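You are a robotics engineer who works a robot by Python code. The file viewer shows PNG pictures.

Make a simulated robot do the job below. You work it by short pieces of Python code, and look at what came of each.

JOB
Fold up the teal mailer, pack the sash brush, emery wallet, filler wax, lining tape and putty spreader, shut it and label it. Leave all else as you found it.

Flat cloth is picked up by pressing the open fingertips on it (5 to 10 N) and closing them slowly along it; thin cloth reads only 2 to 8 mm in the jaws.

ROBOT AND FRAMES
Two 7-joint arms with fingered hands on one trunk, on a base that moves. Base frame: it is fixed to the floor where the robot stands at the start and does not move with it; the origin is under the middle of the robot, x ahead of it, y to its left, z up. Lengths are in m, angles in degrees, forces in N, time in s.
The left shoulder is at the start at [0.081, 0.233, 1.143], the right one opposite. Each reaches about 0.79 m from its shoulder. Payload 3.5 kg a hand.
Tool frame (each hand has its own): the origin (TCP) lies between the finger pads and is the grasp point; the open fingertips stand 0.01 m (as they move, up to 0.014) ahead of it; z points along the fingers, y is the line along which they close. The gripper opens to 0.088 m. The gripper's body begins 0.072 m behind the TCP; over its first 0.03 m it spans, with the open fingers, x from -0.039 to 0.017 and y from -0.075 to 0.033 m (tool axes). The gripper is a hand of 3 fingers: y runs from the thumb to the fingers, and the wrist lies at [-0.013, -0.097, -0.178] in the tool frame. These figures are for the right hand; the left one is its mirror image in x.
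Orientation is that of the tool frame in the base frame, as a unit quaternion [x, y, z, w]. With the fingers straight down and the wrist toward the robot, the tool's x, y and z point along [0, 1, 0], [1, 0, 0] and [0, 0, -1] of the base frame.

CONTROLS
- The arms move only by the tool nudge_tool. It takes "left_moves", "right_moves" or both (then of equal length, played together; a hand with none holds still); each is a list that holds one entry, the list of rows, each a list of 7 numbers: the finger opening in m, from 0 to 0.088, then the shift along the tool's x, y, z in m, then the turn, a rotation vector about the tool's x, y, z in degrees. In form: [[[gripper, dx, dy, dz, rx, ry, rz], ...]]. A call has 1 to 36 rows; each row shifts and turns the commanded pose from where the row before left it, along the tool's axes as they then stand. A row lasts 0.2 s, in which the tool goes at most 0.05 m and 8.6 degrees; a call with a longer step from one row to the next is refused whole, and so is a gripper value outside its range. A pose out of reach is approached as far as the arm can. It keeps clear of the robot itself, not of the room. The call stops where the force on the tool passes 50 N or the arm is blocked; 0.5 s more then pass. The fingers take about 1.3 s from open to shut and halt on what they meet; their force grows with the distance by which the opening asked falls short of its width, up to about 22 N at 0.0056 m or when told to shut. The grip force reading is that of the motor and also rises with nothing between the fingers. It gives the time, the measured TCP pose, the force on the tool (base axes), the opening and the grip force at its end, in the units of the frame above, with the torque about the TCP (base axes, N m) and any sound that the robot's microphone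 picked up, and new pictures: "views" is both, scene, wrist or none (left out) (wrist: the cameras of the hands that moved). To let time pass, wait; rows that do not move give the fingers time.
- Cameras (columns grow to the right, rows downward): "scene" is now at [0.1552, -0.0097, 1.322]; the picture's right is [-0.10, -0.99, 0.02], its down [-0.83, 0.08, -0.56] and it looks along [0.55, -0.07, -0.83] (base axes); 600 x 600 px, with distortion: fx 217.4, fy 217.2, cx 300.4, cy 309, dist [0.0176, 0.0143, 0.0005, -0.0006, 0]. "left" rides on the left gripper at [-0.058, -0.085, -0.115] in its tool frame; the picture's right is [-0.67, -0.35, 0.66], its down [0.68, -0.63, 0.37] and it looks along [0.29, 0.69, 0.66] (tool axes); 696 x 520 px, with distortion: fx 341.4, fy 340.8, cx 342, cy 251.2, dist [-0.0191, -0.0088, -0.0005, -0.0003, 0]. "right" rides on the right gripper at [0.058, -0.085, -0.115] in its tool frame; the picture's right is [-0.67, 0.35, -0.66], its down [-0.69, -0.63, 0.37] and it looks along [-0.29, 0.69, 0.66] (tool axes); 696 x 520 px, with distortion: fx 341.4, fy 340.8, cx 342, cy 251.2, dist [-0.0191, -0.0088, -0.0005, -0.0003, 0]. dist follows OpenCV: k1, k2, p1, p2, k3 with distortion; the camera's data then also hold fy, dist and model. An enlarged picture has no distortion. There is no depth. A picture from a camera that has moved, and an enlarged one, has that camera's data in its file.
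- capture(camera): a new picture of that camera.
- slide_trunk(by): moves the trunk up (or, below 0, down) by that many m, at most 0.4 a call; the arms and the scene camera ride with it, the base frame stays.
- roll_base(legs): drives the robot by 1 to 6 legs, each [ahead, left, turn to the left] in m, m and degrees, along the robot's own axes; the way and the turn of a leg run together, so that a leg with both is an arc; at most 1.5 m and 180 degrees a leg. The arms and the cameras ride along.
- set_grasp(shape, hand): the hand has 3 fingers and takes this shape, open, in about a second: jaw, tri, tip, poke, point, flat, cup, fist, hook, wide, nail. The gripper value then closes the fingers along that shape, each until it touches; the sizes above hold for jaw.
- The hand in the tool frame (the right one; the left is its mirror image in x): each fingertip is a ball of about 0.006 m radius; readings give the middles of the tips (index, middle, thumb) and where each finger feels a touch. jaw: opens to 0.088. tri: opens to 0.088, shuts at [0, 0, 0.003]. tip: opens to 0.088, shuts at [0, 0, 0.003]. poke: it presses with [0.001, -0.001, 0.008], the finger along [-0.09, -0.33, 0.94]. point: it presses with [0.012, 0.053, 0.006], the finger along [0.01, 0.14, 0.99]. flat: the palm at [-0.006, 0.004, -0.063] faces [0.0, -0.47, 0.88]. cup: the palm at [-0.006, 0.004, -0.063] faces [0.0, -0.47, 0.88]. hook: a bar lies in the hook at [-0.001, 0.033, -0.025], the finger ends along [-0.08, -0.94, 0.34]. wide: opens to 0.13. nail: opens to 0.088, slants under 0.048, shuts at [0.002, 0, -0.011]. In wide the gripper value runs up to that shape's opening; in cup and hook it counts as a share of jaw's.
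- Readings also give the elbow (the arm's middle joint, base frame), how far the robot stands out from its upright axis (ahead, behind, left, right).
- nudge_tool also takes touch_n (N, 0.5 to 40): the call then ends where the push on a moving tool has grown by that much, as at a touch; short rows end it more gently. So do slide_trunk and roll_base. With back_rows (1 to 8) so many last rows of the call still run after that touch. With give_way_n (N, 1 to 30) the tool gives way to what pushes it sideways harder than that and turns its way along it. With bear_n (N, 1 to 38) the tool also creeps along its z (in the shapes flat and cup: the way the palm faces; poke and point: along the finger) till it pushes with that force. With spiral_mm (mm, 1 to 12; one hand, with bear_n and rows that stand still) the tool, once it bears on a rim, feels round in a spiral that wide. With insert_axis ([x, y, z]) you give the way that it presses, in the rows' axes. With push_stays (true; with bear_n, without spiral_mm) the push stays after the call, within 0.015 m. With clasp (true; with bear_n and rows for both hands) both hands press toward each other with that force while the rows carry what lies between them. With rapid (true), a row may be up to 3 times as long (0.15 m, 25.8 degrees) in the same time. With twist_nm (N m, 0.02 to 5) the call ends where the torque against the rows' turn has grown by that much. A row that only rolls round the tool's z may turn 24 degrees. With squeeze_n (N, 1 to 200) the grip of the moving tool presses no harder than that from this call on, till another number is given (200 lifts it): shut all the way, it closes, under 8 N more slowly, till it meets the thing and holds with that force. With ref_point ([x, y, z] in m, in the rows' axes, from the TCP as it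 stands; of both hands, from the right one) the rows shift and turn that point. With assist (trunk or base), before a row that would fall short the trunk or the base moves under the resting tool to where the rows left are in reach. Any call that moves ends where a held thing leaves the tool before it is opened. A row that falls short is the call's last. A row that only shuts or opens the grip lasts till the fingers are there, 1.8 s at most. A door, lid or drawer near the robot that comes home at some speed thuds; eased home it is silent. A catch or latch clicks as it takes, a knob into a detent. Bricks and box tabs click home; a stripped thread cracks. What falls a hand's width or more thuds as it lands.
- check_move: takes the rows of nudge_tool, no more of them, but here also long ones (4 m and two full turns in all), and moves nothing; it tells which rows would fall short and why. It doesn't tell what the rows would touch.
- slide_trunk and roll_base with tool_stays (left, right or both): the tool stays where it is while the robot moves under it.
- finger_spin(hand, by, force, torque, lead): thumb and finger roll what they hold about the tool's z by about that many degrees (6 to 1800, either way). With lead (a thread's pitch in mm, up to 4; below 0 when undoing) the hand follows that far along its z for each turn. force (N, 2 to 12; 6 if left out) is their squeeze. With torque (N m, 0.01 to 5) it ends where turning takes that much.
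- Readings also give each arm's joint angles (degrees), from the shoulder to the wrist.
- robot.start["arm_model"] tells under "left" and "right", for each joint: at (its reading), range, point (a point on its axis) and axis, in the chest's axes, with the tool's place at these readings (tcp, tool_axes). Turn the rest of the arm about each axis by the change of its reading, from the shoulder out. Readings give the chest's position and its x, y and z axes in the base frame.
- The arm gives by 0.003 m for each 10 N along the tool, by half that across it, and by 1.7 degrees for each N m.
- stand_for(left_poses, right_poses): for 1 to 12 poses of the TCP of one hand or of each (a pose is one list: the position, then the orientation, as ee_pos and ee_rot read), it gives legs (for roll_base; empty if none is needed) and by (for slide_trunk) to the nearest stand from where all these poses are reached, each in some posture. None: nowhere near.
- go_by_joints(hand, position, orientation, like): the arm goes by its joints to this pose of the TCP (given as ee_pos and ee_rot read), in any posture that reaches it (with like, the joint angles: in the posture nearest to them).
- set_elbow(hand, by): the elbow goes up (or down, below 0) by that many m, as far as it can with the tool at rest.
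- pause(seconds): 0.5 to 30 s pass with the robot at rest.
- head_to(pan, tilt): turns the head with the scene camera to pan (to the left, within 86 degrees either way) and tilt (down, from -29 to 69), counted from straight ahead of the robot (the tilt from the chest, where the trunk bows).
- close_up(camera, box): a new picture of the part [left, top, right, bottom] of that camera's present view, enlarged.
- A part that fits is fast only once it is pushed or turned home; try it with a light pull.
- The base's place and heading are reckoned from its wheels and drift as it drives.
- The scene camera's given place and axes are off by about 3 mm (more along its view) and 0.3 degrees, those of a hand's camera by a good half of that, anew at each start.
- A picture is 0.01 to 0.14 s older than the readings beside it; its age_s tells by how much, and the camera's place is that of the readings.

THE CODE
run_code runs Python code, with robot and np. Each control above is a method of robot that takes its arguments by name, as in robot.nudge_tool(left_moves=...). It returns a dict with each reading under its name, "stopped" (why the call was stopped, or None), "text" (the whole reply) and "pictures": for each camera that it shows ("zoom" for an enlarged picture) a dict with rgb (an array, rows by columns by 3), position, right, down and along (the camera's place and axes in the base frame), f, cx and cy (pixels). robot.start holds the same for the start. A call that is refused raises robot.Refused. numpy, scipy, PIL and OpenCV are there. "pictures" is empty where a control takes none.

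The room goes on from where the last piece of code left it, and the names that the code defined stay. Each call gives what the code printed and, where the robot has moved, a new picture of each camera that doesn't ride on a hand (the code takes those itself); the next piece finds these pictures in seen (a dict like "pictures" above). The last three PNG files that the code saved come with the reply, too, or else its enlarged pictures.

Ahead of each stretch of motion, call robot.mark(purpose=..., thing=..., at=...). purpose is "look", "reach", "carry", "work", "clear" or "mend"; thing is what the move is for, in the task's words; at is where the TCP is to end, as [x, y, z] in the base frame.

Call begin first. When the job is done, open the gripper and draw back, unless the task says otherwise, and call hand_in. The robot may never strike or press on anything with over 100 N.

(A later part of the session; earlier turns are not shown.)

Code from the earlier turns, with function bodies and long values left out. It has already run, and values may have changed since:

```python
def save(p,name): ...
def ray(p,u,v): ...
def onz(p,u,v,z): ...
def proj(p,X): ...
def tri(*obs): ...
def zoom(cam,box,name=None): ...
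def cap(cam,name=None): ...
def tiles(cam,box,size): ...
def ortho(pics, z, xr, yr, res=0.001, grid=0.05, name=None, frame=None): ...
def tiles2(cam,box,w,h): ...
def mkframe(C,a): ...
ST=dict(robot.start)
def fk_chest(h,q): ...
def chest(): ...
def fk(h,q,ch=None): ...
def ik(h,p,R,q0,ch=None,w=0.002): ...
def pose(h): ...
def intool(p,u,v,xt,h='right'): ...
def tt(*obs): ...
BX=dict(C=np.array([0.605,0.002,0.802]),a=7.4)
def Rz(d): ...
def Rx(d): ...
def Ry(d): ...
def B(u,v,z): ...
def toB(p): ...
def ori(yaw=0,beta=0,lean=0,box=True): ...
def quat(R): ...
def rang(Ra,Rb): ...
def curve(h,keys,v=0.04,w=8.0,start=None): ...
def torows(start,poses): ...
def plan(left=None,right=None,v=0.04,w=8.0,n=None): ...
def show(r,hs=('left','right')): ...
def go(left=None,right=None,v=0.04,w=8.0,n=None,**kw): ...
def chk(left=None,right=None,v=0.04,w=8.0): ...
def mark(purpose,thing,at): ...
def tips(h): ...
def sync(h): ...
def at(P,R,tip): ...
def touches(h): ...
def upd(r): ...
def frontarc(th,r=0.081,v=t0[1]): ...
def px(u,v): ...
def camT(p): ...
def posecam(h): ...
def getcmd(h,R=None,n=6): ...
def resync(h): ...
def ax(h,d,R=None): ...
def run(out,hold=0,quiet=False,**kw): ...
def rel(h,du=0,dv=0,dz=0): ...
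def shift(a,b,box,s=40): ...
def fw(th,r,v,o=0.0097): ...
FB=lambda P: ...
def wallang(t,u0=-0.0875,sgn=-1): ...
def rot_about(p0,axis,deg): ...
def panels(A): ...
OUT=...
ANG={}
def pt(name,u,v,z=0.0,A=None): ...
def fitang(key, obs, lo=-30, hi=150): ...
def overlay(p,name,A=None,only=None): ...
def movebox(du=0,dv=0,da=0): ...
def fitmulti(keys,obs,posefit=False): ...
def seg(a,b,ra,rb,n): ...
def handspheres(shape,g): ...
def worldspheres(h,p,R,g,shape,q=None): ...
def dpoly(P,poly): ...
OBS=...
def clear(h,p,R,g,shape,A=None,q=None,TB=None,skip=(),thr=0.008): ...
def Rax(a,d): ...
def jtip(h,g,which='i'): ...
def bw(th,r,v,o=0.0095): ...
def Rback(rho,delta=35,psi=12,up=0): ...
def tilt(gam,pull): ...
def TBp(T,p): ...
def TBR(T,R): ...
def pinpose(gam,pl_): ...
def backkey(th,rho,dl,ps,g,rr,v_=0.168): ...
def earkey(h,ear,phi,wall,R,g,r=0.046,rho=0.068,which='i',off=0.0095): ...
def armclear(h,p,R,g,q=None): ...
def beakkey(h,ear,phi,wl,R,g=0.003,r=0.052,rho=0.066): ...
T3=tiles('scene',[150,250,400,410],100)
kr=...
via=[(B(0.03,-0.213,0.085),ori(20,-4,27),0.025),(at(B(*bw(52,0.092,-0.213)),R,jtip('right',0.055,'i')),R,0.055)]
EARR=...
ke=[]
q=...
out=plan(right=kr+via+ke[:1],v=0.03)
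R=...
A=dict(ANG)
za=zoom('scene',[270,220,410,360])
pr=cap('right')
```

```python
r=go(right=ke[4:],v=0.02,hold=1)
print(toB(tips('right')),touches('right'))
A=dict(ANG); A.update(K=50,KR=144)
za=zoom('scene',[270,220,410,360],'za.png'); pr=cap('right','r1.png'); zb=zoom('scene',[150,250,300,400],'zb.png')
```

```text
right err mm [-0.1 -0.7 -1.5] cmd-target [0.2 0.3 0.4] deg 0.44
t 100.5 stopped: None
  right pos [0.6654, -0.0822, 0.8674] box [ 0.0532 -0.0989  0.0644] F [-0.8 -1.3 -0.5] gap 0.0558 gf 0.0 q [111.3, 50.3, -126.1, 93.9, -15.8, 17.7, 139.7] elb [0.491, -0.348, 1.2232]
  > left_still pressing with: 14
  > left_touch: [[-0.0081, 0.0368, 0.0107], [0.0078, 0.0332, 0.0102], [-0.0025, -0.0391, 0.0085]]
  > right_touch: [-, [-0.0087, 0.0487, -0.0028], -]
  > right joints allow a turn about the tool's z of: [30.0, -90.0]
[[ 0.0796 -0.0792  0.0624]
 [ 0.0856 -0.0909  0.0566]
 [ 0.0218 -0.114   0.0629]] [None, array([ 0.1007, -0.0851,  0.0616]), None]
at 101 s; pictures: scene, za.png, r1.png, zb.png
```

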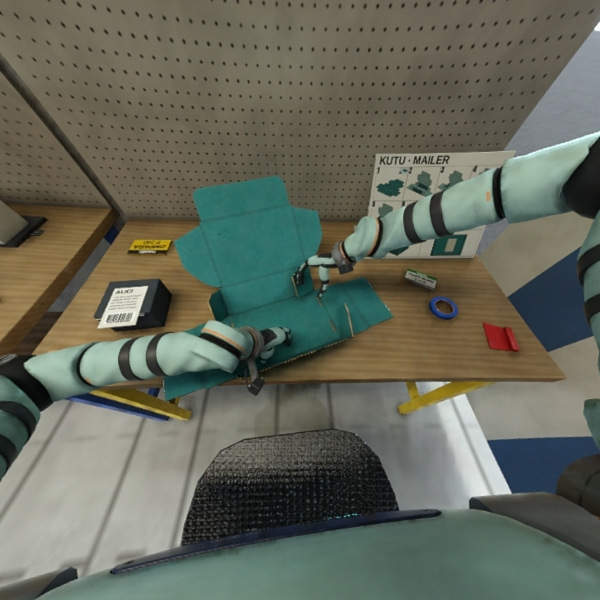

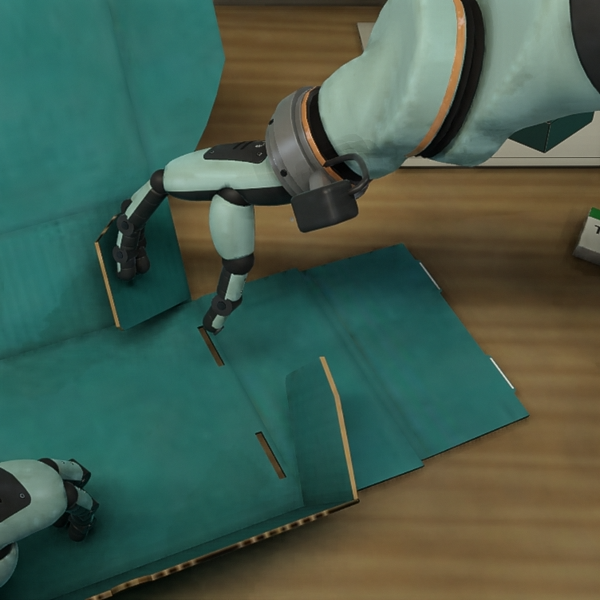

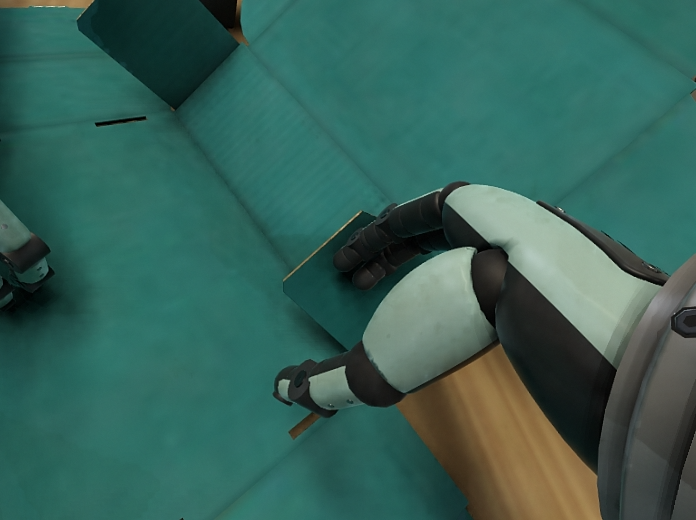

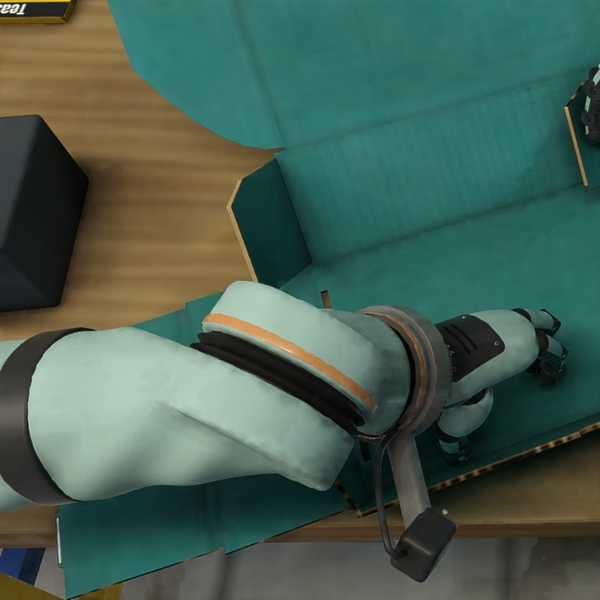

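```python
obs=[(za,402,244,'IR',0.081,-0.299),(za,529,415,'IR',-0.081,-0.299),(za,202,327,'base',0.064,-0.127),(za,282,477,'base',-0.064,-0.127),(zb,325,290,'base',0.064,0.127),(zb,66,598,'IL',-0.081,0.299),
(za,356,499,'F',-0.168,-0.13),(za,321,358,'FR',-0.15,-0.212),(zb,231,207,'KL',0.15,0.212),(zb,275,154,'K',0.168,0.13),(pr,84,20,'KL',0.093,0.212)]
ANG['K']=50
fitmulti(['F','FR','K','KL'],obs[:-1],posefit=True)
def earpinch(ear,K,phi,lam,r=0.052,rho=0.055,up=0.0):
    s=1 if ear[1]=='L' else -1; f=1 if ear[0]=='K' else -1
    A=dict(ANG); A[ear[0]]=K; A[ear]=phi; T=panels(A)[ear]
    Rw=Rz(BX['a'])@T[:3,:3]; U=Rw[:,0]*f; V=Rw[:,1]*s; Z=Rw[:,2]
    z=-U*np.cos(np.radians(lam))-V*np.sin(np.radians(lam)); R=np.stack([np.cross(Z,z),Z,z],1)
    return (B(*pt(ear,f*(0.0875+r),s*(0.13+rho),-0.0015,A))-z*(0.003+up)+Z*0.002,R),A
q=np.array(ST['right_joint angles'])
for K,phi,lam,up,g in((52,72,18,0.04,0.05),(52,72,18,0,0.04),(65,95,16,0,0.003),(80,118,12,0,0.003),(91,128,10,0,0.003)):
    k,A=earpinch('KR',K,phi,lam,up=up); q,e,er=ik('right',*k,q); print(K,phi,toB(k[0]),np.round(q),round(e,3),clear('right',*k,g,'jaw',A,q,thr=0.008),armclear('right',*k,g,q))
```

```text
{'F': np.float64(66.0), 'FR': np.float64(77.7), 'K': np.float64(46.8), 'KL': np.float64(72.2)} res mm [ 0.1 -0.3  0.3  1.  -1.  -0.7  0.9  0.9 -1.1  0.3  0.9 -0.4  0.8  0.2 -0.1 -0.9 -0.  -0.  -1.  -0.5] {'C': array([ 0.5872, -0.0012,  0.803 ]), 'a': np.float64(15.666275550232292)}
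52 72 [ 0.0934 -0.1506  0.1133] [ 94.  20. -92.  11. -87. 140.  24.] 0.019 [] (0.177, 'itip', 'mprox')
52 72 [ 0.0792 -0.1468  0.0761] [ 90.  19. -90.  11. -87. 137.  24.] 0.014 [] (0.16, 'itip', 'mmid')
65 95 [ 0.0603 -0.1246  0.0732] [ 91.  13. -88.   2. -86. 125.  43.] 0.033 [(-2.7, 'ttip', 'KR'), (2.7, 'itip', 'KR'), (3.7, 'mtip', 'KR'), (6.2, 'tmid', 'KR'), (7.5, 'fore', 'WR')] (0.141, 'imid', 'mmid')
80 118 [ 0.0489 -0.1034  0.0626] [  90.    9.  -14.    2. -154.  109.   69.] 0.074 [(-24.0, 'fore', 'WR'), (-2.7, 'ttip', 'KR'), (2.7, 'itip', 'KR'), (3.7, 'mtip', 'KR'), (6.2, 'tmid', 'KR')] (0.119, 'imid', 'mprox')
91 128 [ 0.0431 -0.0954  0.0542] [  89.    8.   -1.    2. -162.   99.   77.] 0.097 [(-29.5, 'fore', 'WR'), (-2.7, 'ttip', 'KR'), (2.7, 'itip', 'KR'), (3.7, 'mtip', 'KR'), (6.2, 'tmid', 'KR')] (0.109, 'imid', 'mmid')
at 101 s; pictures: none, as the robot has not moved
```

```python
ANG.update(K=48,KR=75)
kb=[earkey('right','KR',phi,wl,ori(*o),0.055,r=rr)[0] for phi,wl,o,rr in((120,49,(32,-4,22),0.055),(95,49,(42,-4,22),0.07))]
hov=earpinch('KR',48,75,18,up=0.036)[0]+(0.05,)
pn=earpinch('KR',48,75,18)[0]+(0.035,)
UP=[earpinch('KR',K,phi,lam)[0]+(0.0,) for K,phi,lam in((62,92,18),(76,110,15),(86,122,12),(91,127,11))]
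print(toB(kb[-1][0]),toB(hov[0]),toB(pn[0]),rang(kb[-1][1],hov[1]))
chk(right=kb+[hov,pn]+UP)
best=None
for q0 in ([110,50,-126,94,-16,18,140],[70,50,-60,90,90,-60,10],[60,40,-40,90,110,-90,0],[90,50,-90,90,120,-30,0]):
    q=np.array(q0,float)
    for k in [hov,pn]+UP: q,e,er=ik('right',k[0],k[1],q)
    print(np.round(q),round(e,3),toB(fk('right',q)[2][3]),toB(fk('right',q)[2][5]))
```

```text
[ 0.0614 -0.1605  0.1003] [ 0.0989 -0.1469  0.1096] [ 0.084 -0.144  0.077] 59.28194735535895
19 rows: right hand would fall short: row 8, 9, 10 (row 8: the arm is stretched; short by 0.004 m and 7.0 degrees; another posture of the arm reaches the last pose; with assist the robot looks for a place from which the rows are in reach)
right fingertips at the last pose, as now bent (base frame): [[0.662, -0.05, 0.854], [0.675, -0.055, 0.857], [0.642, -0.114, 0.854]]
[  89.    8.   -0.    2. -163.   99.   76.] 0.098 [-0.1162 -0.1564  0.2962] [ 0.1566 -0.1969  0.2156]
[ 89.   8.   2.   2.  76. -99. -43.] 0.098 [-0.1163 -0.1574  0.2965] [ 0.1566 -0.1969  0.2156]
[ 89.   8.   2.   2.  76. -99. -43.] 0.098 [-0.1163 -0.1574  0.2965] [ 0.1566 -0.1969  0.2156]
[ 89.   8.   2.   2.  76. -99. -43.] 0.098 [-0.1163 -0.1571  0.2964] [ 0.1566 -0.1969  0.2156]
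at 101 s; pictures: scene
```

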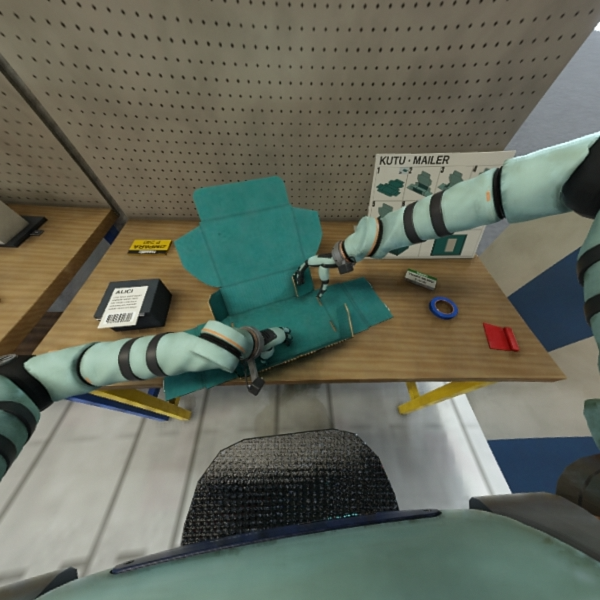

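```python
print(chest()); print(fk('right',np.array(ST['right_joint angles']))[0],pose('right')[0])
k=UP[-1]; print(k[1]@k[1].T,np.linalg.det(k[1]),(k[1].T@Rz(BX['a'])))
print(toB(k[0]+k[1]@np.array([-0.013,-0.097,-0.178])))
```

```text
(array([ 0.1633, -0.0006,  1.128 ]), array([[ 0.9862,  0.0011,  0.1654],
       [-0.001 ,  1.    , -0.0008],
       [-0.1654,  0.0006,  0.9862]]))
[ 0.6624 -0.0803  0.8698] [ 0.6654 -0.0822  0.8674]
[[ 1. -0.  0.]
 [-0.  1.  0.]
 [ 0.  0.  1.]] 1.0 [[-0.7805  0.5908 -0.2045]
 [ 0.6017  0.7986  0.0105]
 [ 0.1695 -0.1148 -0.9788]]
[-0.0359 -0.1609  0.23  ]
at 101 s; pictures: none, as the robot has not moved
```

```python
hov=earpinch('KR',48,75,34,up=0.036)[0]+(0.05,)
pn=earpinch('KR',48,75,34)[0]+(0.035,)
UPP=((62,92,32),(76,110,29),(86,122,27),(91,127,26))
UP=[earpinch('KR',K,phi,lam)[0]+(0.0,) for K,phi,lam in UPP]
chk(right=kb+[hov,pn]+UP)
q=np.array([70,50,-60,90,90,-60,10.])
for k,(K,phi) in zip([hov,pn]+UP,[(48,75),(48,75)]+[u[:2] for u in UPP]):
    q,e,er=ik('right',k[0],k[1],q); A=dict(ANG); A.update(K=K,KR=phi)
    print(toB(k[0]),np.round(q),round(e,3),clear('right',k[0],k[1],max(k[2],0.003),'jaw',A,q,thr=0.008),armclear('right',k[0],k[1],0.01,q))
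```

```text
19 rows: every row is in reach
right fingertips at the last pose, as now bent (base frame): [[0.662, -0.05, 0.853], [0.674, -0.055, 0.859], [0.642, -0.114, 0.854]]
[ 0.0887 -0.1494  0.1124] [  82.   25.  -39.   29.  152. -135.  -43.] 0.0 [] (0.186, 'imid', 'mprox')
[ 0.0832 -0.1442  0.0772] [  79.   24.  -39.   30.  148. -130.  -48.] 0.0 [] (0.17, 'imid', 'mprox')
[ 0.0632 -0.1275  0.0747] [  61.   34.  -31.   77.  119. -106.  -31.] 0.0 [(-2.7, 'ttip', 'KR'), (2.7, 'itip', 'KR'), (3.7, 'mtip', 'KR'), (6.2, 'tmid', 'KR')] (0.141, 'imid', 'mprox')
[ 0.0494 -0.1102  0.0658] [ 50.  34. -29. 101.  91. -96. -13.] 0.0 [(-2.7, 'ttip', 'KR'), (2.7, 'itip', 'KR'), (3.7, 'mtip', 'KR'), (6.2, 'tmid', 'KR')] (0.115, 'iprox', 'palm')
[ 0.0439 -0.0997  0.0579] [ 42.  31. -29. 111.  70. -92.  -2.] 0.0 [(-2.7, 'ttip', 'KR'), (2.7, 'itip', 'KR'), (3.7, 'mtip', 'KR'), (6.2, 'tmid', 'KR')] (0.097, 'palm', 'mprox')
[ 0.0419 -0.0957  0.0539] [ 39.  29. -29. 114.  60. -89.   1.] 0.0 [(-2.7, 'ttip', 'KR'), (2.7, 'itip', 'KR'), (3.7, 'mtip', 'KR'), (6.2, 'tmid', 'KR')] (0.09, 'palm', 'palm')
at 101 s; pictures: scene
```

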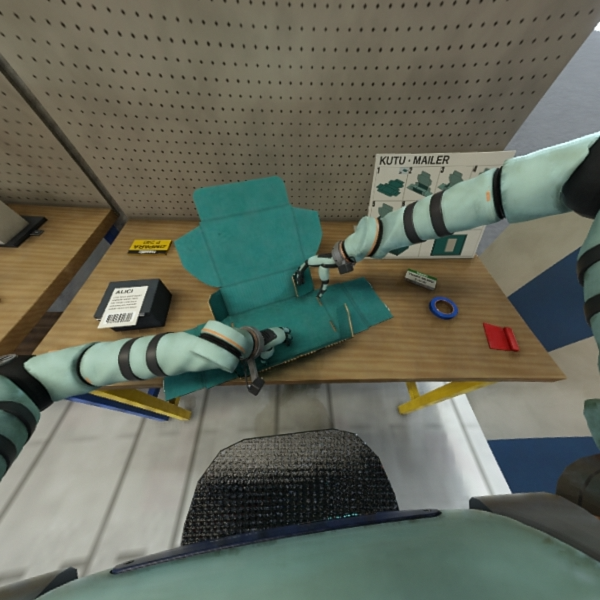

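```python
hov=earpinch('KR',48,88,33,up=0.038)[0]+(0.052,)
pn=earpinch('KR',48,88,33)[0]+(0.042,)
kb=[earkey('right','KR',phi,wl,ori(*o),0.055,r=rr)[0] for phi,wl,o,rr in((120,49,(36,-4,21),0.055),(98,49,(52,-3,19),0.076))]
mark('reach','teal mailer back right ear',pn[0])
r=go(right=kb+[hov],v=0.025)
print(toB(tips('right')),touches('right'))
za=zoom('scene',[270,220,410,360]); overlay(za,'za.png'); pr=cap('right'); overlay(pr,'r1.png')
```

```text
right err mm [ 0.9 -0.6 -0.5] cmd-target [-0.8 -0.2 -0.1] deg 0.26
t 103.6 stopped: None
  right pos [0.7085, -0.1051, 0.9184] box [ 0.0887 -0.1328  0.1154] F [-0.5 -0.1  0. ] gap 0.0537 gf 0.0 q [104.8, 37.3, -112.7, 51.5, -42.5, 89.5, 63.1] elb [0.5142, -0.2911, 1.1791]
  > left_still pressing with: 14
  > left_touch: [-, [0.0074, 0.0339, 0.0097], [-0.0031, -0.0389, 0.008]]
  > right joints allow a turn about the tool's z of: [70.0, -20.0]
[[ 0.0829 -0.1007  0.1152]
 [ 0.0969 -0.1006  0.1126]
 [ 0.0895 -0.166   0.1114]] []
at 104 s; pictures: scene, za.png, r1.png
```

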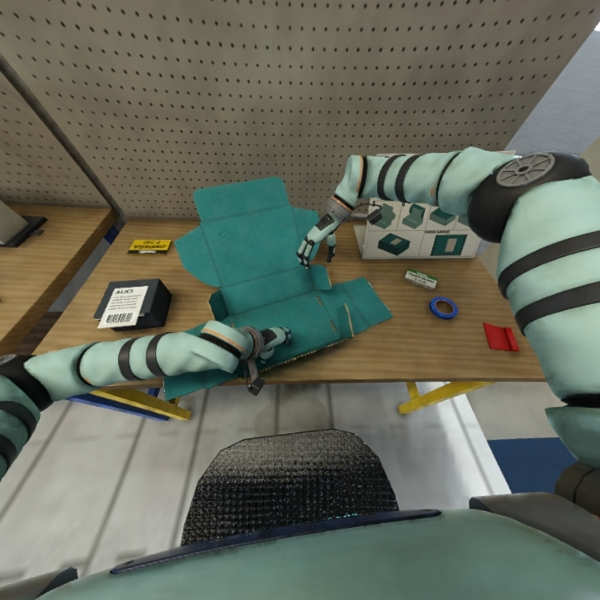

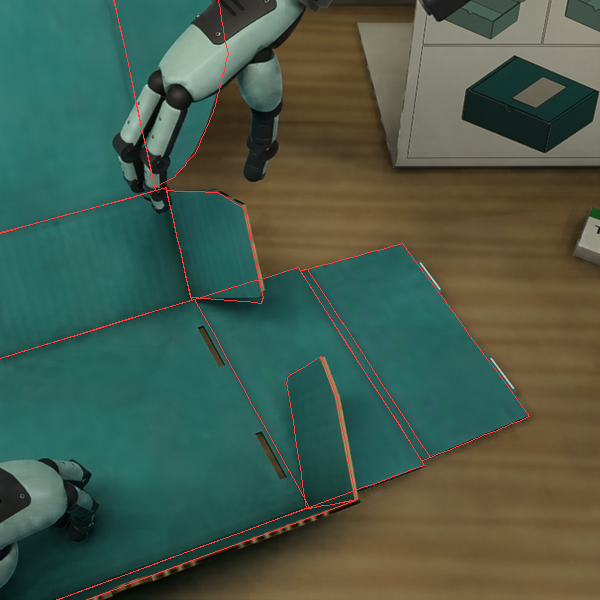

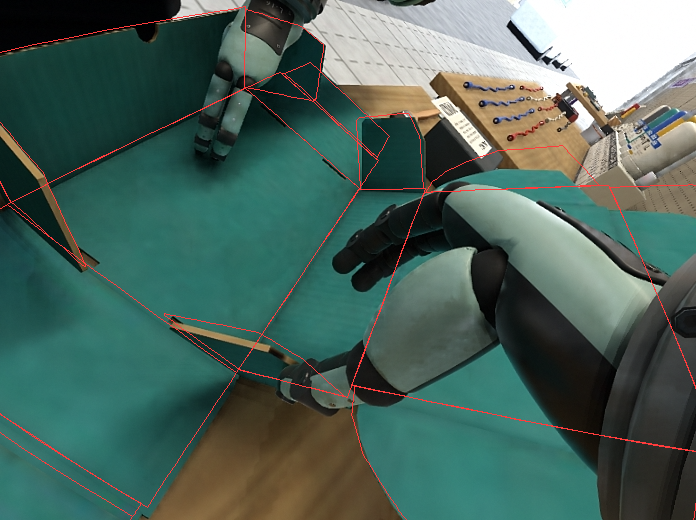

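```python
r=go(right=[(pn[0],pn[1],0.05)],v=0.02,quiet=True)
r=go(right=[(None,None,0.0)],n=1)
print(touches('right'))
UPP=((60,96,32),(74,110,29),(84,121,27),(89,126,26))
UP=[earpinch('KR',K,phi,lam)[0]+(0.0,) for K,phi,lam in UPP]
mark('work','teal mailer back wall',UP[-1][0])
r=go(right=UP,v=0.015,w=6,hold=1)
print(touches('right'))
ANG.update(K=89,KR=126)
za=zoom('scene',[150,140,400,410]); overlay(za,'za.png'); pr=cap('right'); overlay(pr,'r1.png'); pl=cap('left'); overlay(pl,'l1.png')
```

```text
right err mm [0.6 0.6 0. ] cmd-target [0.7 0.1 0.6] deg 0.32
t 107.2 stopped: None
  right pos [0.702, -0.1049, 0.8814] box [ 0.0825 -0.1309  0.0784] F [ 0.9 -0.9  0.6] gap 0.0 gf 22.5 q [101.1, 36.5, -112.2, 52.2, -42.1, 85.1, 63.3] elb [0.5198, -0.2934, 1.1584]
  > left_mean force: [0.49, -0.72, 14.39]
  > left_still pressing with: 14
  > left_touch: [-, [0.008, 0.0326, 0.0112], [-0.0028, -0.039, 0.0089]]
  > right_mean force: [-0.02, -0.11, 0.06]
  > right_touch: [[0.0044, 0.0001, 0.0045], [-0.0111, 0.0004, 0.0024], [-0.0004, -0.0029, 0.0034]]
  > right joints allow a turn about the tool's z of: [70.0, -20.0]
[array([ 0.0775, -0.1308,  0.0747]), array([ 0.0931, -0.1301,  0.0743]), array([ 0.0825, -0.1337,  0.0749])]
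  right err mm [ 0.5 -1.4  0.1] cmd-target [ 0.1 -0.3  0.1] deg 0.27
t 109.5 stopped: None
  right pos [0.6557, -0.0836, 0.8586] box [ 0.0437 -0.0979  0.0556] F [ 1.3 -0.7  2. ] gap 0.0 gf 21.7 q [130.0, 34.4, -146.8, 114.4, -7.1, -29.3, 124.3] elb [0.489, -0.2522, 1.2853]
  > left_still pressing with: 14
  > left_touch: [-, [0.008, 0.0331, 0.0102], [-0.0035, -0.0391, 0.0086]]
  > right_touch: [[0.0049, -0.001, 0.0023], [-0.0114, 0.0011, 0.0012], [-0.0006, -0.0025, 0.0014]]
  > right joints allow a turn about the tool's z of: [80.0, -170.0]
[array([ 0.0403, -0.0967,  0.0514]), array([ 0.0531, -0.1033,  0.0594]), array([ 0.0431, -0.1006,  0.0546])]
at 110 s; pictures: scene, za.png, r1.png, l1.png
```

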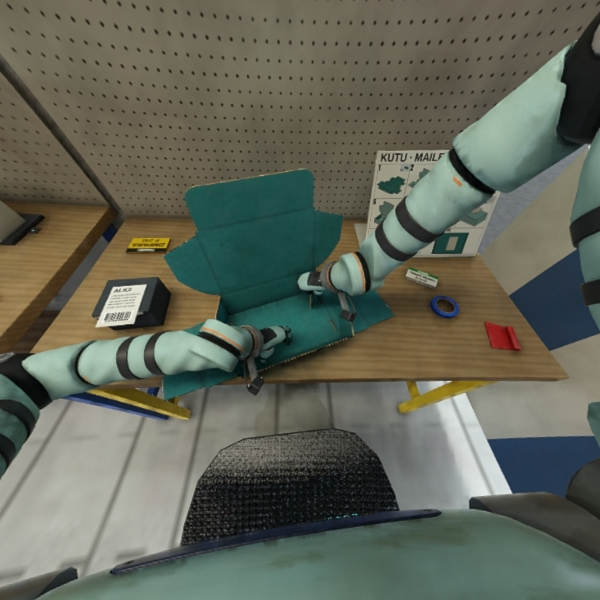

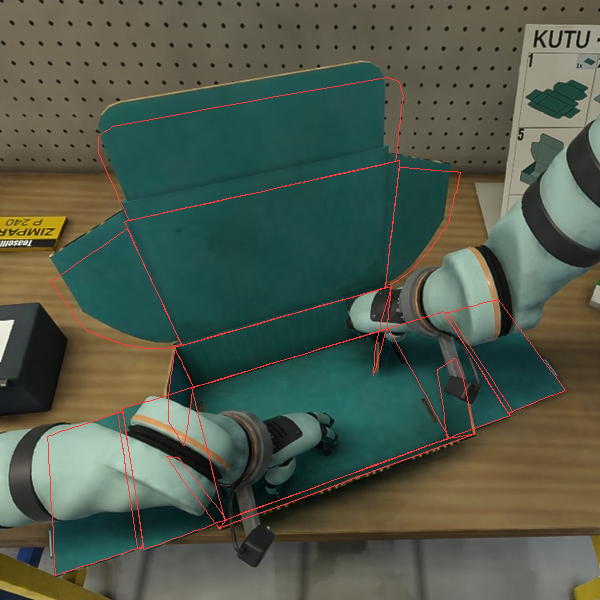

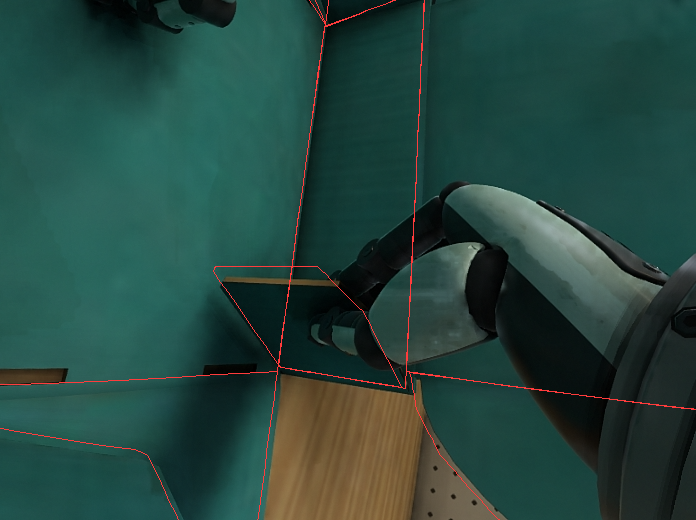

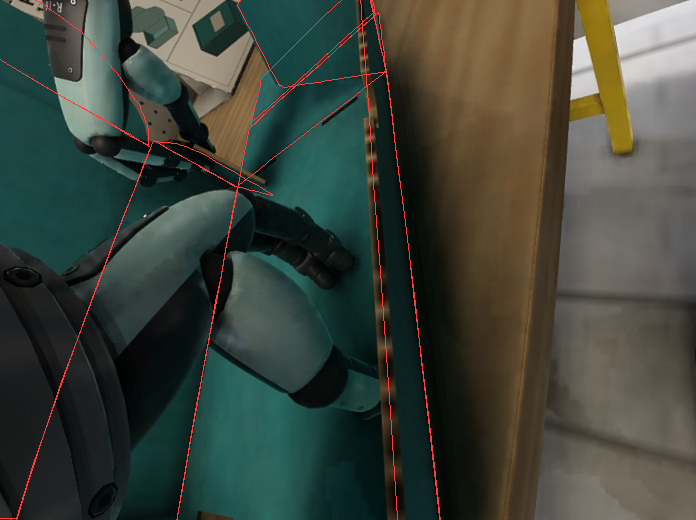

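```python
r=go(right=[(rel('right',0,0,-0.002),)],n=1,hold=4,bear_n=16,push_stays=True,insert_axis=ax('right',[0,0,-1]))
print(touches('right'))
za=zoom('scene',[150,150,360,360],'za.png'); pr=cap('right','r1.png'); pl=cap('left','l1.png')
```

```text
right err mm [-2.9  1.4 -4. ] cmd-target [ 1.  -0.9 -9.1] deg 0.27
t 110.8 stopped: None
  right pos [0.6517, -0.0818, 0.8525] box [ 0.0403 -0.0951  0.0495] F [-7.1  2.8 11.2] gap 0.0 gf 21.8 q [128.5, 33.9, -146.4, 113.8, -6.7, -30.0, 123.9] elb [0.4895, -0.2496, 1.2803]
  > left_mean force: [1.37, -1.09, 13.15]
  > left_still pressing with: 14
  > left_touch: [-, [0.0072, 0.034, 0.0101], [-0.0021, -0.0383, 0.0081]]
  > right_mean force: [-5.87, 1.41, 9.31]
  > right_still pressing with: 16
  > right_touch: [[0.0052, 0.0001, 0.0037], [-0.0105, -0.0009, 0.0021], [-0.0004, -0.0031, 0.0019]]
  > right joints allow a turn about the tool's z of: [80.0, -170.0]
[array([ 0.0378, -0.0932,  0.0439]), array([ 0.0482, -0.1019,  0.0521]), array([ 0.0394, -0.0983,  0.048 ])]
at 111 s; pictures: scene, za.png, r1.png, l1.png
```

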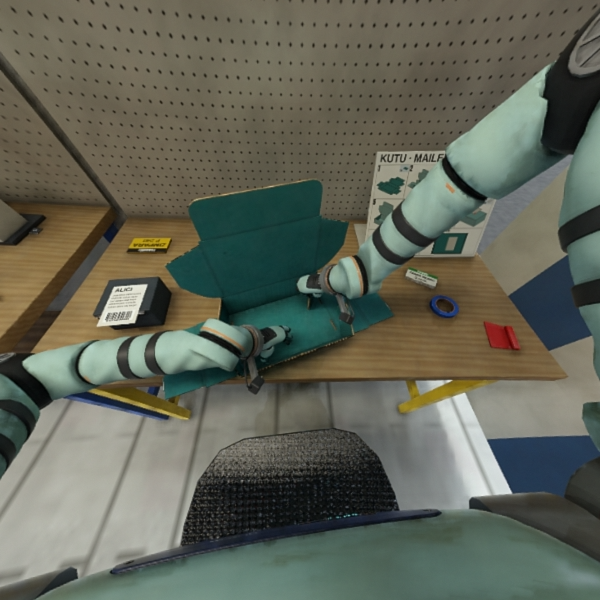

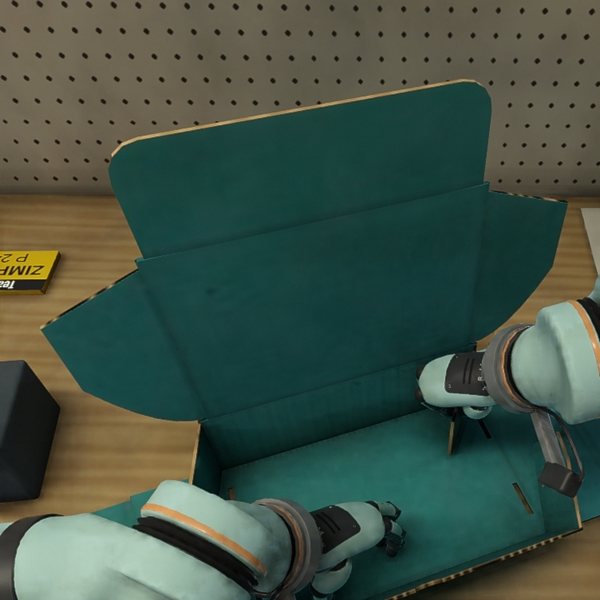

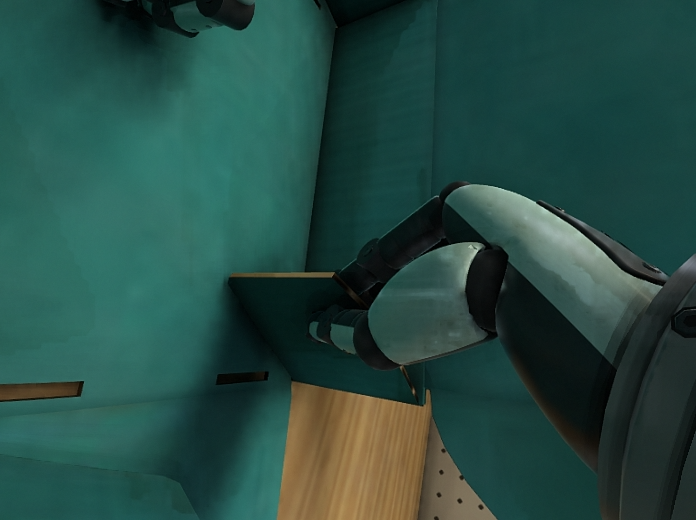

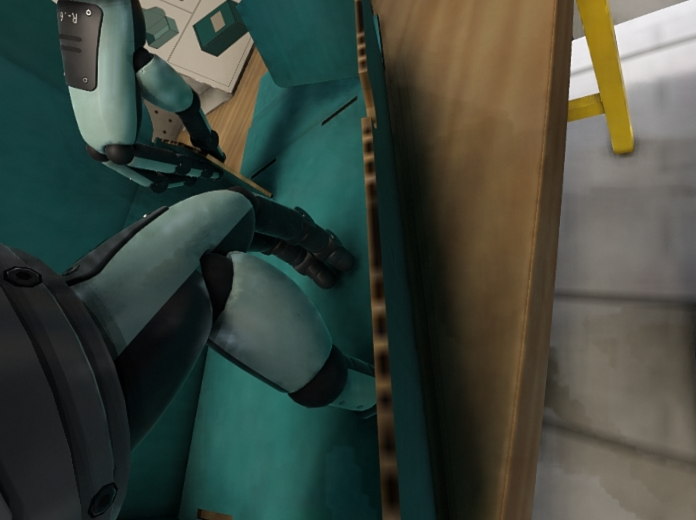

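```python
obs=[(za,135,260,'lid',0.338,0.124),(za,489,183,'lid',0.338,-0.124),(za,205,419,'lid',0.169,0.122),(za,41,328,'WL',0.307,0.194),(za,82,389,'WL',0.243,0.194),(za,567,202,'WR',0.307,-0.194),(za,552,267,'WR',0.243,-0.194),
(za,124,143,'tuck',0.414,0.102),(za,470,81,'tuck',0.414,-0.102),(za,222,470,'base',0.0875,0.13),(za,516,483,'base',-0.028,-0.127),(za,531,514,'base',-0.064,-0.127),(za,580,530,'F',-0.168,-0.13),(pr,83,389,'base',-0.028,-0.127),(pr,268,376,'base',0.064,-0.127),(pr,430,391,'lid',0.169,-0.122),(pr,229,274,'KR',0.093,-0.212)]
ANG.update(K=92,lid=0)
fitmulti(['K','lid','WL','WR','tuck','F','KR'],obs,posefit=True)
for u,v in OUT['WL']: print(pt('WL',u,v))
overlay(za,'za.png')
```

```text
{'K': np.float64(90.7), 'lid': np.float64(1.3), 'WL': np.float64(2.4), 'WR': np.float64(3.8), 'tuck': np.float64(2.6), 'F': np.float64(64.1), 'KR': np.float64(127.0)} res mm [-1.5  1.   1.3 -2.3  2.7 -2.6 -1.5 -0.   0.5  0.2  2.5 -0.9  1.3 -1.6 -0.1  0.   3.2 -2.3  0.6 -1.1 -0.7 -1.7  1.5 -1.8  3.7 -1.4 -1.  -4.  -2.
 -4.  -4.8 -6.4 -0.8 -0.7] {'C': array([ 0.588 , -0.0024,  0.803 ]), 'a': np.float64(16.11160979747642)}
[0.0864 0.122  0.0825]
[0.0856 0.139  0.0865]
[0.0844 0.157  0.0984]
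[0.0828 0.176  0.1224]
[0.0809 0.1939 0.1553]
[0.0787 0.1939 0.2193]
[0.0808 0.122  0.2434]
at 111 s; pictures: za.png
```

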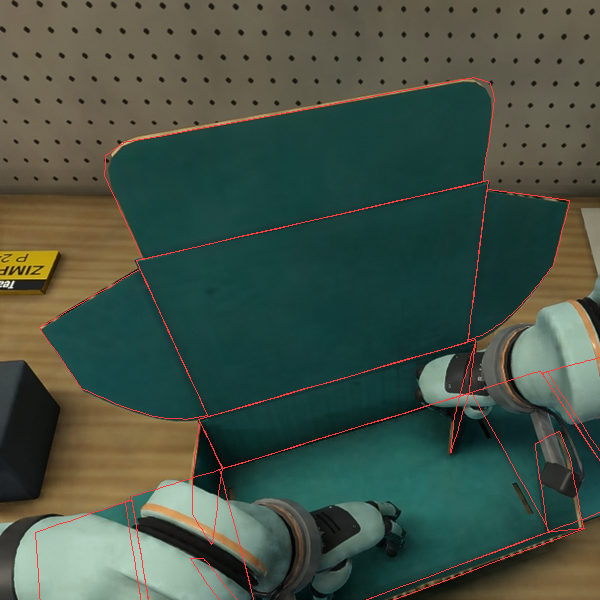

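```python
HZ=-0.0015
def sideA(n,th,psi):
    A=dict(ANG); A['O'+n]=th; A['M'+n]=psi/2; A['I'+n]=psi/2
    if th>45:
        for e in('F'+n,'K'+n): A[e]=max(A.get(e,0),min(90,72+(th-45)*0.4))
    return A
def sidepos(n,th,psi,u,vf,off=0.0095):
    s=1 if n=='L' else -1
    return pt('I'+n,u,s*vf,-off,sideA(n,th,psi))
def sidekey(h,th,psi,u,vf,beta,g,which,yaw=90,lean=0,off=0.0095):
    n='L' if h=='left' else 'R'; s=1 if n=='L' else -1
    R=ori(-s*yaw,beta,s*lean)
    return (at(B(*sidepos(n,th,psi,u,vf,off)),R,jtip(h,g,which)),R,g),sideA(n,th,psi)
def twokey(h,psi,u,rho,zt,vt=0.1405,off=0.0095,th=90):
    n='L' if h=='left' else 'R'; s=1 if n=='L' else -1
    F=sidepos(n,th,psi,u,0.221+rho,off); T=np.array([u,s*vt,zt])
    d=F-T; sep=np.linalg.norm(d); beta=np.degrees(np.arctan2(d[2],-s*d[1])); g=float(np.clip((sep-0.0135)/1.0,0,0.088))
    R=ori(-s*90,beta)
    return (at(B(*F),R,jtip(h,g,'f')),R,g),sideA(n,th,psi)
def lay(h,items,q,skip=()):
    for k,A in items:
        q,e,er=ik(h,k[0],k[1],q)
        print({x:round(float(A[x])) for x in A if x[0] in'OM' and x[1]==h[0].upper()},toB(k[0]),'g%.3f'%k[2],'b%.0f'%np.degrees(np.arcsin(k[1][2,1])),np.round(q),round(e,3),clear(h,*k,'jaw',A,q,thr=0.002,skip=skip),armclear(h,*k,q)[0])
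    return q
OBS['table']=([0.475,-0.65,0.75],[1.1,0.6,0.80])
RAISE=[sidekey('left',th,0,u,vf,b,g,'t',off=o) for th,u,vf,b,g,o in((0,-0.068,0.285,38,0.036,0.016),(10,-0.066,0.285,38,0.036,0.013),(25,-0.058,0.284,36,0.034,0.011),(42,-0.046,0.283,35,0.032,0.0095),(58,-0.034,0.283,34,0.03,0.0095),(74,-0.024,0.283,33,0.03,0.0095),(90,-0.018,0.283,32,0.028,0.0095))]
ROLL1=[sidekey('left',90,psi,-0.016,vf,b,g,'t') for psi,vf,b,g in((22,0.284,32,0.026),(45,0.285,32,0.02),(62,0.28,30,0.01))]+[sidekey('left',90,66,-0.014,0.283,23,0.008,'f'),sidekey('left',90,70,-0.012,0.283,16,0.045,'f'),sidekey('left',90,76,-0.010,0.283,17,0.086,'f')]
ROLL2=[twokey('left',psi,-0.008,rho,zt,vt) for psi,rho,zt,vt in((88,0.062,0.056,0.152),(102,0.061,0.052,0.142),(120,0.058,0.047,0.1405),(140,0.055,0.04,0.1405),(160,0.052,0.034,0.1405),(178,0.05,0.031,0.1405))]
q=lay('left',RAISE+ROLL1+ROLL2,np.array([10,60,-20,110,110,-50,-30.]))
```

```text
{'OL': 0, 'ML': 0} [-0.068   0.2671  0.0001] g0.036 b38 [-14.  47.   1. 115. 139. -71. -66.] 0.0 [(-5.0, 'tmid', 'IL')] 0.309
{'OL': 10, 'ML': 0} [-0.066   0.2668  0.0297] g0.036 b38 [-14.  50.   4. 119. 140. -70. -63.] 0.0 [(-5.2, 'tmid', 'IL')] 0.301
{'OL': 25, 'ML': 0} [-0.058   0.2562  0.0688] g0.034 b36 [-12.  55.   6. 125. 138. -65. -55.] 0.0 [(-3.2, 'tmid', 'IL'), (1.3, 'ttip', 'IL')] 0.282
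{'OL': 42, 'ML': 0} [-0.046   0.2326  0.1073] g0.032 b35 [ -5.  60.   5. 128. 135. -60. -46.] 0.0 [(-0.2, 'ttip', 'IL'), (0.1, 'tmid', 'IL')] 0.255
{'OL': 58, 'ML': 0} [-0.034   0.2026  0.1351] g0.030 b34 [  4.  64.  -0. 130. 129. -55. -37.] 0.0 [(-0.2, 'ttip', 'IL')] 0.226
{'OL': 74, 'ML': 0} [-0.024   0.165   0.1538] g0.030 b33 [ 16.  64.  -8. 131. 121. -52. -26.] 0.0 [(-0.2, 'ttip', 'IL')] 0.191
{'OL': 90, 'ML': 0} [-0.018   0.1245  0.1611] g0.028 b32 [ 27.  61. -17. 130. 111. -52. -15.] 0.0 [(-0.2, 'ttip', 'IL')] 0.154
{'OL': 90, 'ML': 11} [-0.016   0.1     0.1599] g0.026 b32 [ 32.  57. -21. 129. 105. -52. -10.] 0.0 [(-0.2, 'ttip', 'IL')] 0.131
{'OL': 90, 'ML': 22} [-0.016   0.078   0.1475] g0.020 b32 [ 34.  53. -25. 127. 100. -52.  -8.] 0.0 [(-0.2, 'ttip', 'IL')] 0.108
{'OL': 90, 'ML': 31} [-0.016   0.0725  0.1281] g0.010 b30 [ 34.  52. -28. 126.  97. -53.  -7.] 0.0 [(-0.2, 'ttip', 'IL'), (0.9, 'mtip', 'IL'), (1.0, 'itip', 'IL')] 0.102
{'OL': 90, 'ML': 33} [-0.016   0.0879  0.1172] g0.008 b23 [ 37.  55. -30. 127.  97. -57.  -2.] 0.0 [(-0.5, 'mtip', 'IL'), (0.5, 'itip', 'IL'), (1.7, 'ttip', 'IL')] 0.114
{'OL': 90, 'ML': 35} [-0.014   0.1024  0.1095] g0.045 b16 [ 41.  58. -32. 127.  98. -63.   3.] 0.0 [(-0.5, 'mtip', 'IL'), (0.5, 'itip', 'IL')] 0.113
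{'OL': 90, 'ML': 38} [-0.012   0.1178  0.0967] g0.086 b17 [ 36.  59. -30. 127.  99. -60.  -3.] 0.0 [(-0.5, 'mtip', 'IL'), (0.5, 'itip', 'IL')] 0.11
{'OL': 90, 'ML': 44} [-0.01    0.1095  0.0785] g0.081 b25 [ 28.  55. -27. 124. 100. -54. -16.] 0.0 [(-0.3, 'mtip', 'IL'), (0.3, 'itip', 'IL')] 0.107
{'OL': 90, 'ML': 51} [-0.01    0.1045  0.0688] g0.067 b20 [ 32.  54. -31. 123.  96. -57. -10.] 0.0 [(-0.2, 'mtip', 'IL'), (0.2, 'itip', 'IL'), (0.5, 'ttip', 'OL')] 0.11
{'OL': 90, 'ML': 60} [-0.01    0.107   0.0574] g0.056 b12 [ 37.  54. -35. 123.  93. -64.  -1.] 0.0 [(-1.0, 'ttip', 'OL'), (0.0, 'itip', 'IL'), (-0.0, 'mtip', 'IL')] 0.115
{'OL': 90, 'ML': 70} [-0.01    0.1132  0.0461] g0.042 b6 [ 40.  55. -39. 123.  92. -69.   4.] 0.0 [(-0.8, 'ttip', 'OL'), (-0.1, 'itip', 'IL'), (0.1, 'mtip', 'IL')] 0.123
{'OL': 90, 'ML': 80} [-0.01    0.1214  0.0382] g0.026 b3 [ 41.  55. -40. 122.  92. -72.   6.] 0.0 [(-0.5, 'ttip', 'OL'), (-0.3, 'itip', 'IL'), (0.3, 'mtip', 'IL')] 0.133
{'OL': 90, 'ML': 89} [-0.01    0.1295  0.0347] g0.010 b1 [ 41.  56. -41. 123.  92. -73.   7.] 0.0 [(-0.5, 'itip', 'IL'), (-0.2, 'ttip', 'OL'), (0.5, 'mtip', 'IL')] 0.14
at 111 s; pictures: none, as the robot has not moved
```

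```python
resync('left')
prehook=sidekey('left',0,0,-0.066,0.318,38,0.046,'t',off=0.017)[0]
Lk=[(rel('left',0.008,0,0.05),ori(-66,6),0.05),(B(-0.04,0.09,0.125),ori(-78,20),0.046),(B(-0.04,0.21,0.12),ori(-88,33),0.046),(B(-0.06,0.29,0.055),ori(-90,38),0.046),prehook]
out=plan(left=Lk)
for p,R,g in out['left']: print(toB(p),clear('left',p,R,g,'jaw',thr=0.005))
chk(left=Lk)
```

```text
[-0.0582  0.0395  0.0438] []
[-0.0538  0.047   0.0802] []
[-0.046   0.0702  0.1148] []
[-0.0382  0.0979  0.125 ] []
[-0.0355  0.1351  0.1241] []
[-0.0371  0.1775  0.1223] []
[-0.0406  0.2147  0.1193] []
[-0.0473  0.2508  0.1027] []
[-0.0558  0.281   0.0736] []
[-0.0622  0.2926  0.0419] []
[-0.066   0.2961  0.0021] []
11 rows: every row is in reach
left fingertips at the last pose, as now bent (base frame): [[0.446, 0.234, 0.824], [0.459, 0.239, 0.823], [0.436, 0.289, 0.782]]
at 111 s; pictures: scene
```

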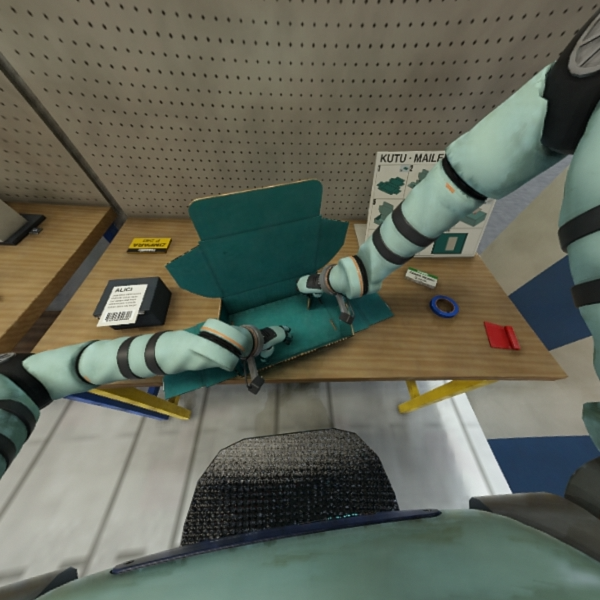

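```python
mark('reach','teal mailer left side wall',prehook[0])
r=go(left=Lk[:3]+[(B(-0.062,0.293,0.04),ori(-90,38),0.046)],v=0.04,hold=1)
print(ST['right_mean force'] if 'right_mean force' in r else None)
T3=tiles('scene',[150,250,400,420],100)
oS1=ortho(T3,0.803,(-0.2,0.25),(-0.33,0.36),res=0.0006,name='oS.png',frame=FB,grid=0.02)
pl=cap('left'); overlay(pl,'l1.png'); za=zoom('scene',[150,150,400,410]); overlay(za,'za.png')
```

```text
left err mm [0.8 1.1 0.4] cmd-target [ 0.1  0.5 -0.2] deg 0.11
t 113.5 stopped: None
  left pos [0.4476, 0.2631, 0.8434] box [-0.0612  0.2941  0.0404] F [-0.3  0.3 -1.2] gap 0.0461 gf 0.1 q [-18.2, 60.9, 4.4, 118.0, 152.2, -65.5, -72.9] elb [0.1315, 0.5035, 0.9865]
  > right_still pressing with: 16
  > right_touch: [[0.0053, 0.0003, 0.0041], [-0.0088, 0.0, 0.0011], [-0.0011, -0.0029, 0.0021]]
  > left joints allow a turn about the tool's z of: [180.0, -80.0]
None
at 114 s; pictures: scene, oS.png, l1.png, za.png
```

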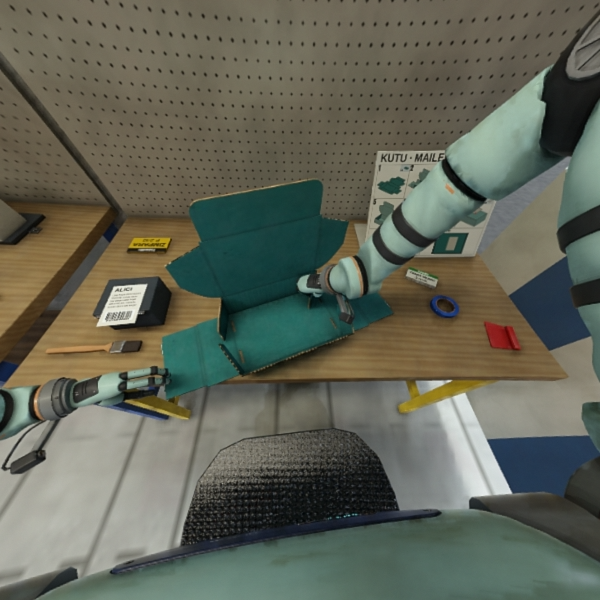

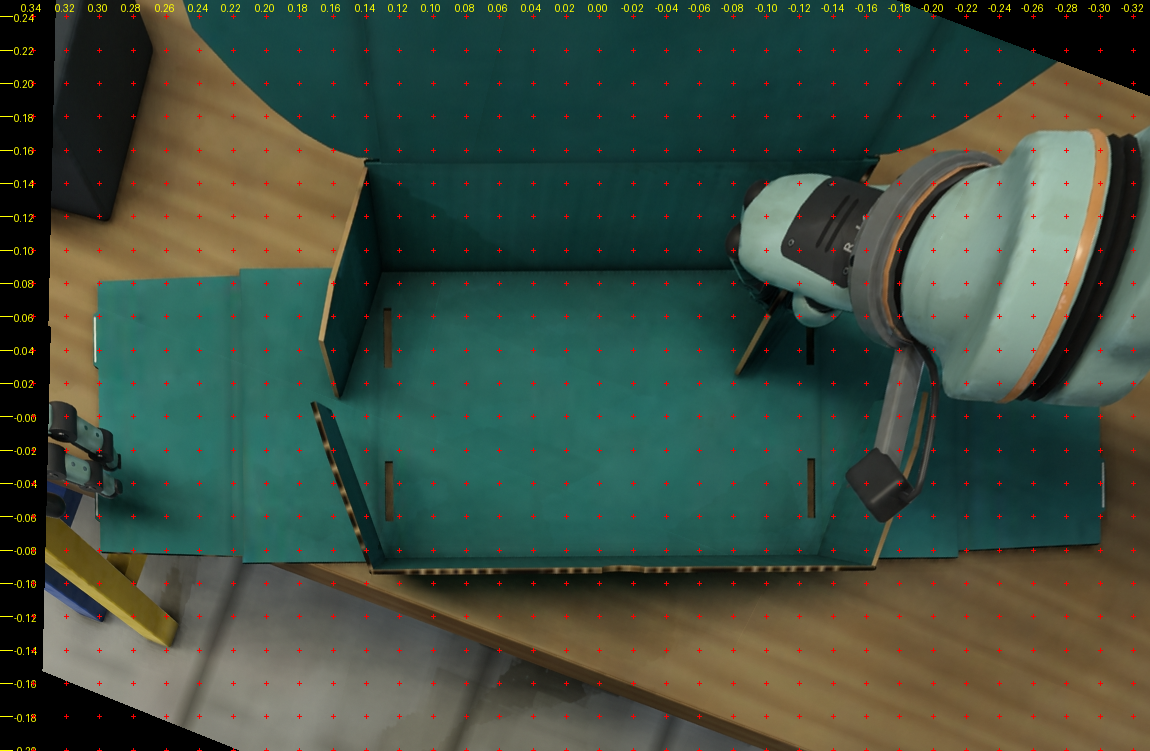

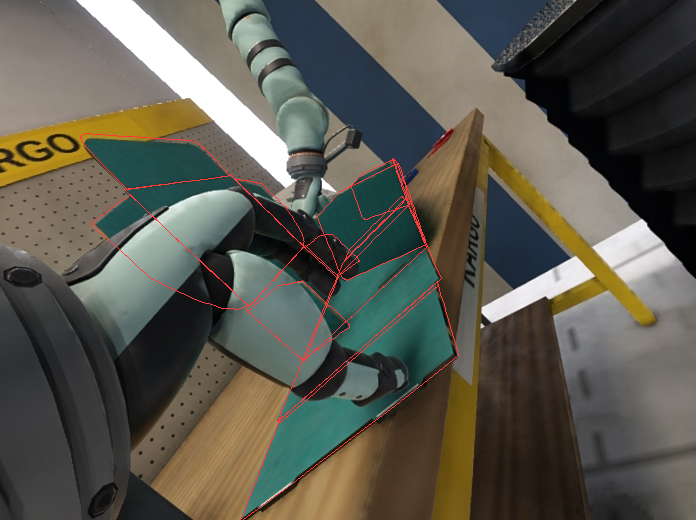

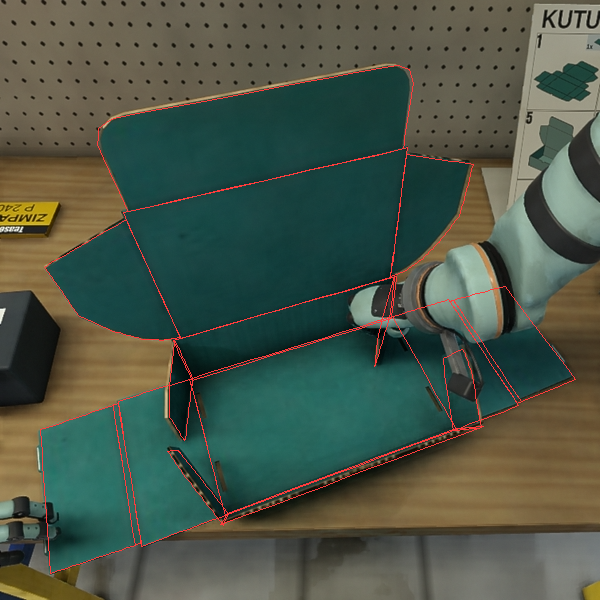

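```python
movebox(0.0015,0,0.4); ANG.update(KL=72,K=91,F=65,FL=70)
R=ori(-90,27); g=0.03
def fk_(p): return (at(B(*p),R,jtip('left',g,'f')),R,g)
Lk=[fk_((-0.01,0.225,0.058)),fk_((0.022,0.178,0.052)),fk_((0.023,0.1385,0.052))]
for k in Lk: print(clear('left',*k,'jaw',thr=0.012))
chk(left=Lk)
mark('mend','teal mailer back left ear',Lk[-1][0])
r=go(left=Lk,v=0.03,hold=2)
print(touches('left'),touches('right'))
za=zoom('scene',[190,270,270,350],'za.png'); pl=cap('left','l1.png')
```

```text
box {'C': array([ 0.5894, -0.002 ,  0.803 ]), 'a': np.float64(16.511609797476417)}
[]
[]
[(-2.1, 'mmid', 'KL'), (2.0, 'mtip', 'KL'), (3.0, 'imid', 'KL'), (5.1, 'itip', 'KL')]
5 rows: every row is in reach
left fingertips at the last pose, as now bent (base frame): [[0.567, 0.13, 0.858], [0.581, 0.134, 0.858], [0.557, 0.182, 0.831]]
  left err mm [0.1 1.9 0. ] cmd-target [ 0.3  0.4 -0.7] deg 0.22
t 115.6 stopped: None
  left pos [0.5638, 0.1588, 0.8479] box [0.0211 0.1615 0.0449] F [-0.9  4.7 -1.7] gap 0.0298 gf 0.1 q [22.3, 61.8, -26.5, 115.5, 119.1, -47.6, -42.1] elb [0.2962, 0.4906, 0.9737]
  > left_mean force: [-2.0, 3.74, -1.19]
  > left_touch: [-, [0.0093, 0.0364, -0.005], -]
  > right_mean force: [-1.0, -1.13, 16.0]
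  > right_still pressing with: 16
  > right_touch: [[0.0047, -0.0004, 0.0046], [-0.0091, 0.0004, 0.002], [-0.0016, -0.0028, 0.0024]]
  > left joints allow a turn about the tool's z of: [220.0, -20.0]
[None, array([0.0304, 0.1313, 0.066 ]), None] [array([ 0.038 , -0.0938,  0.0416]), array([ 0.0476, -0.0999,  0.0499]), array([ 0.0404, -0.0985,  0.0464])]
at 116 s; pictures: scene, za.png, l1.png
```

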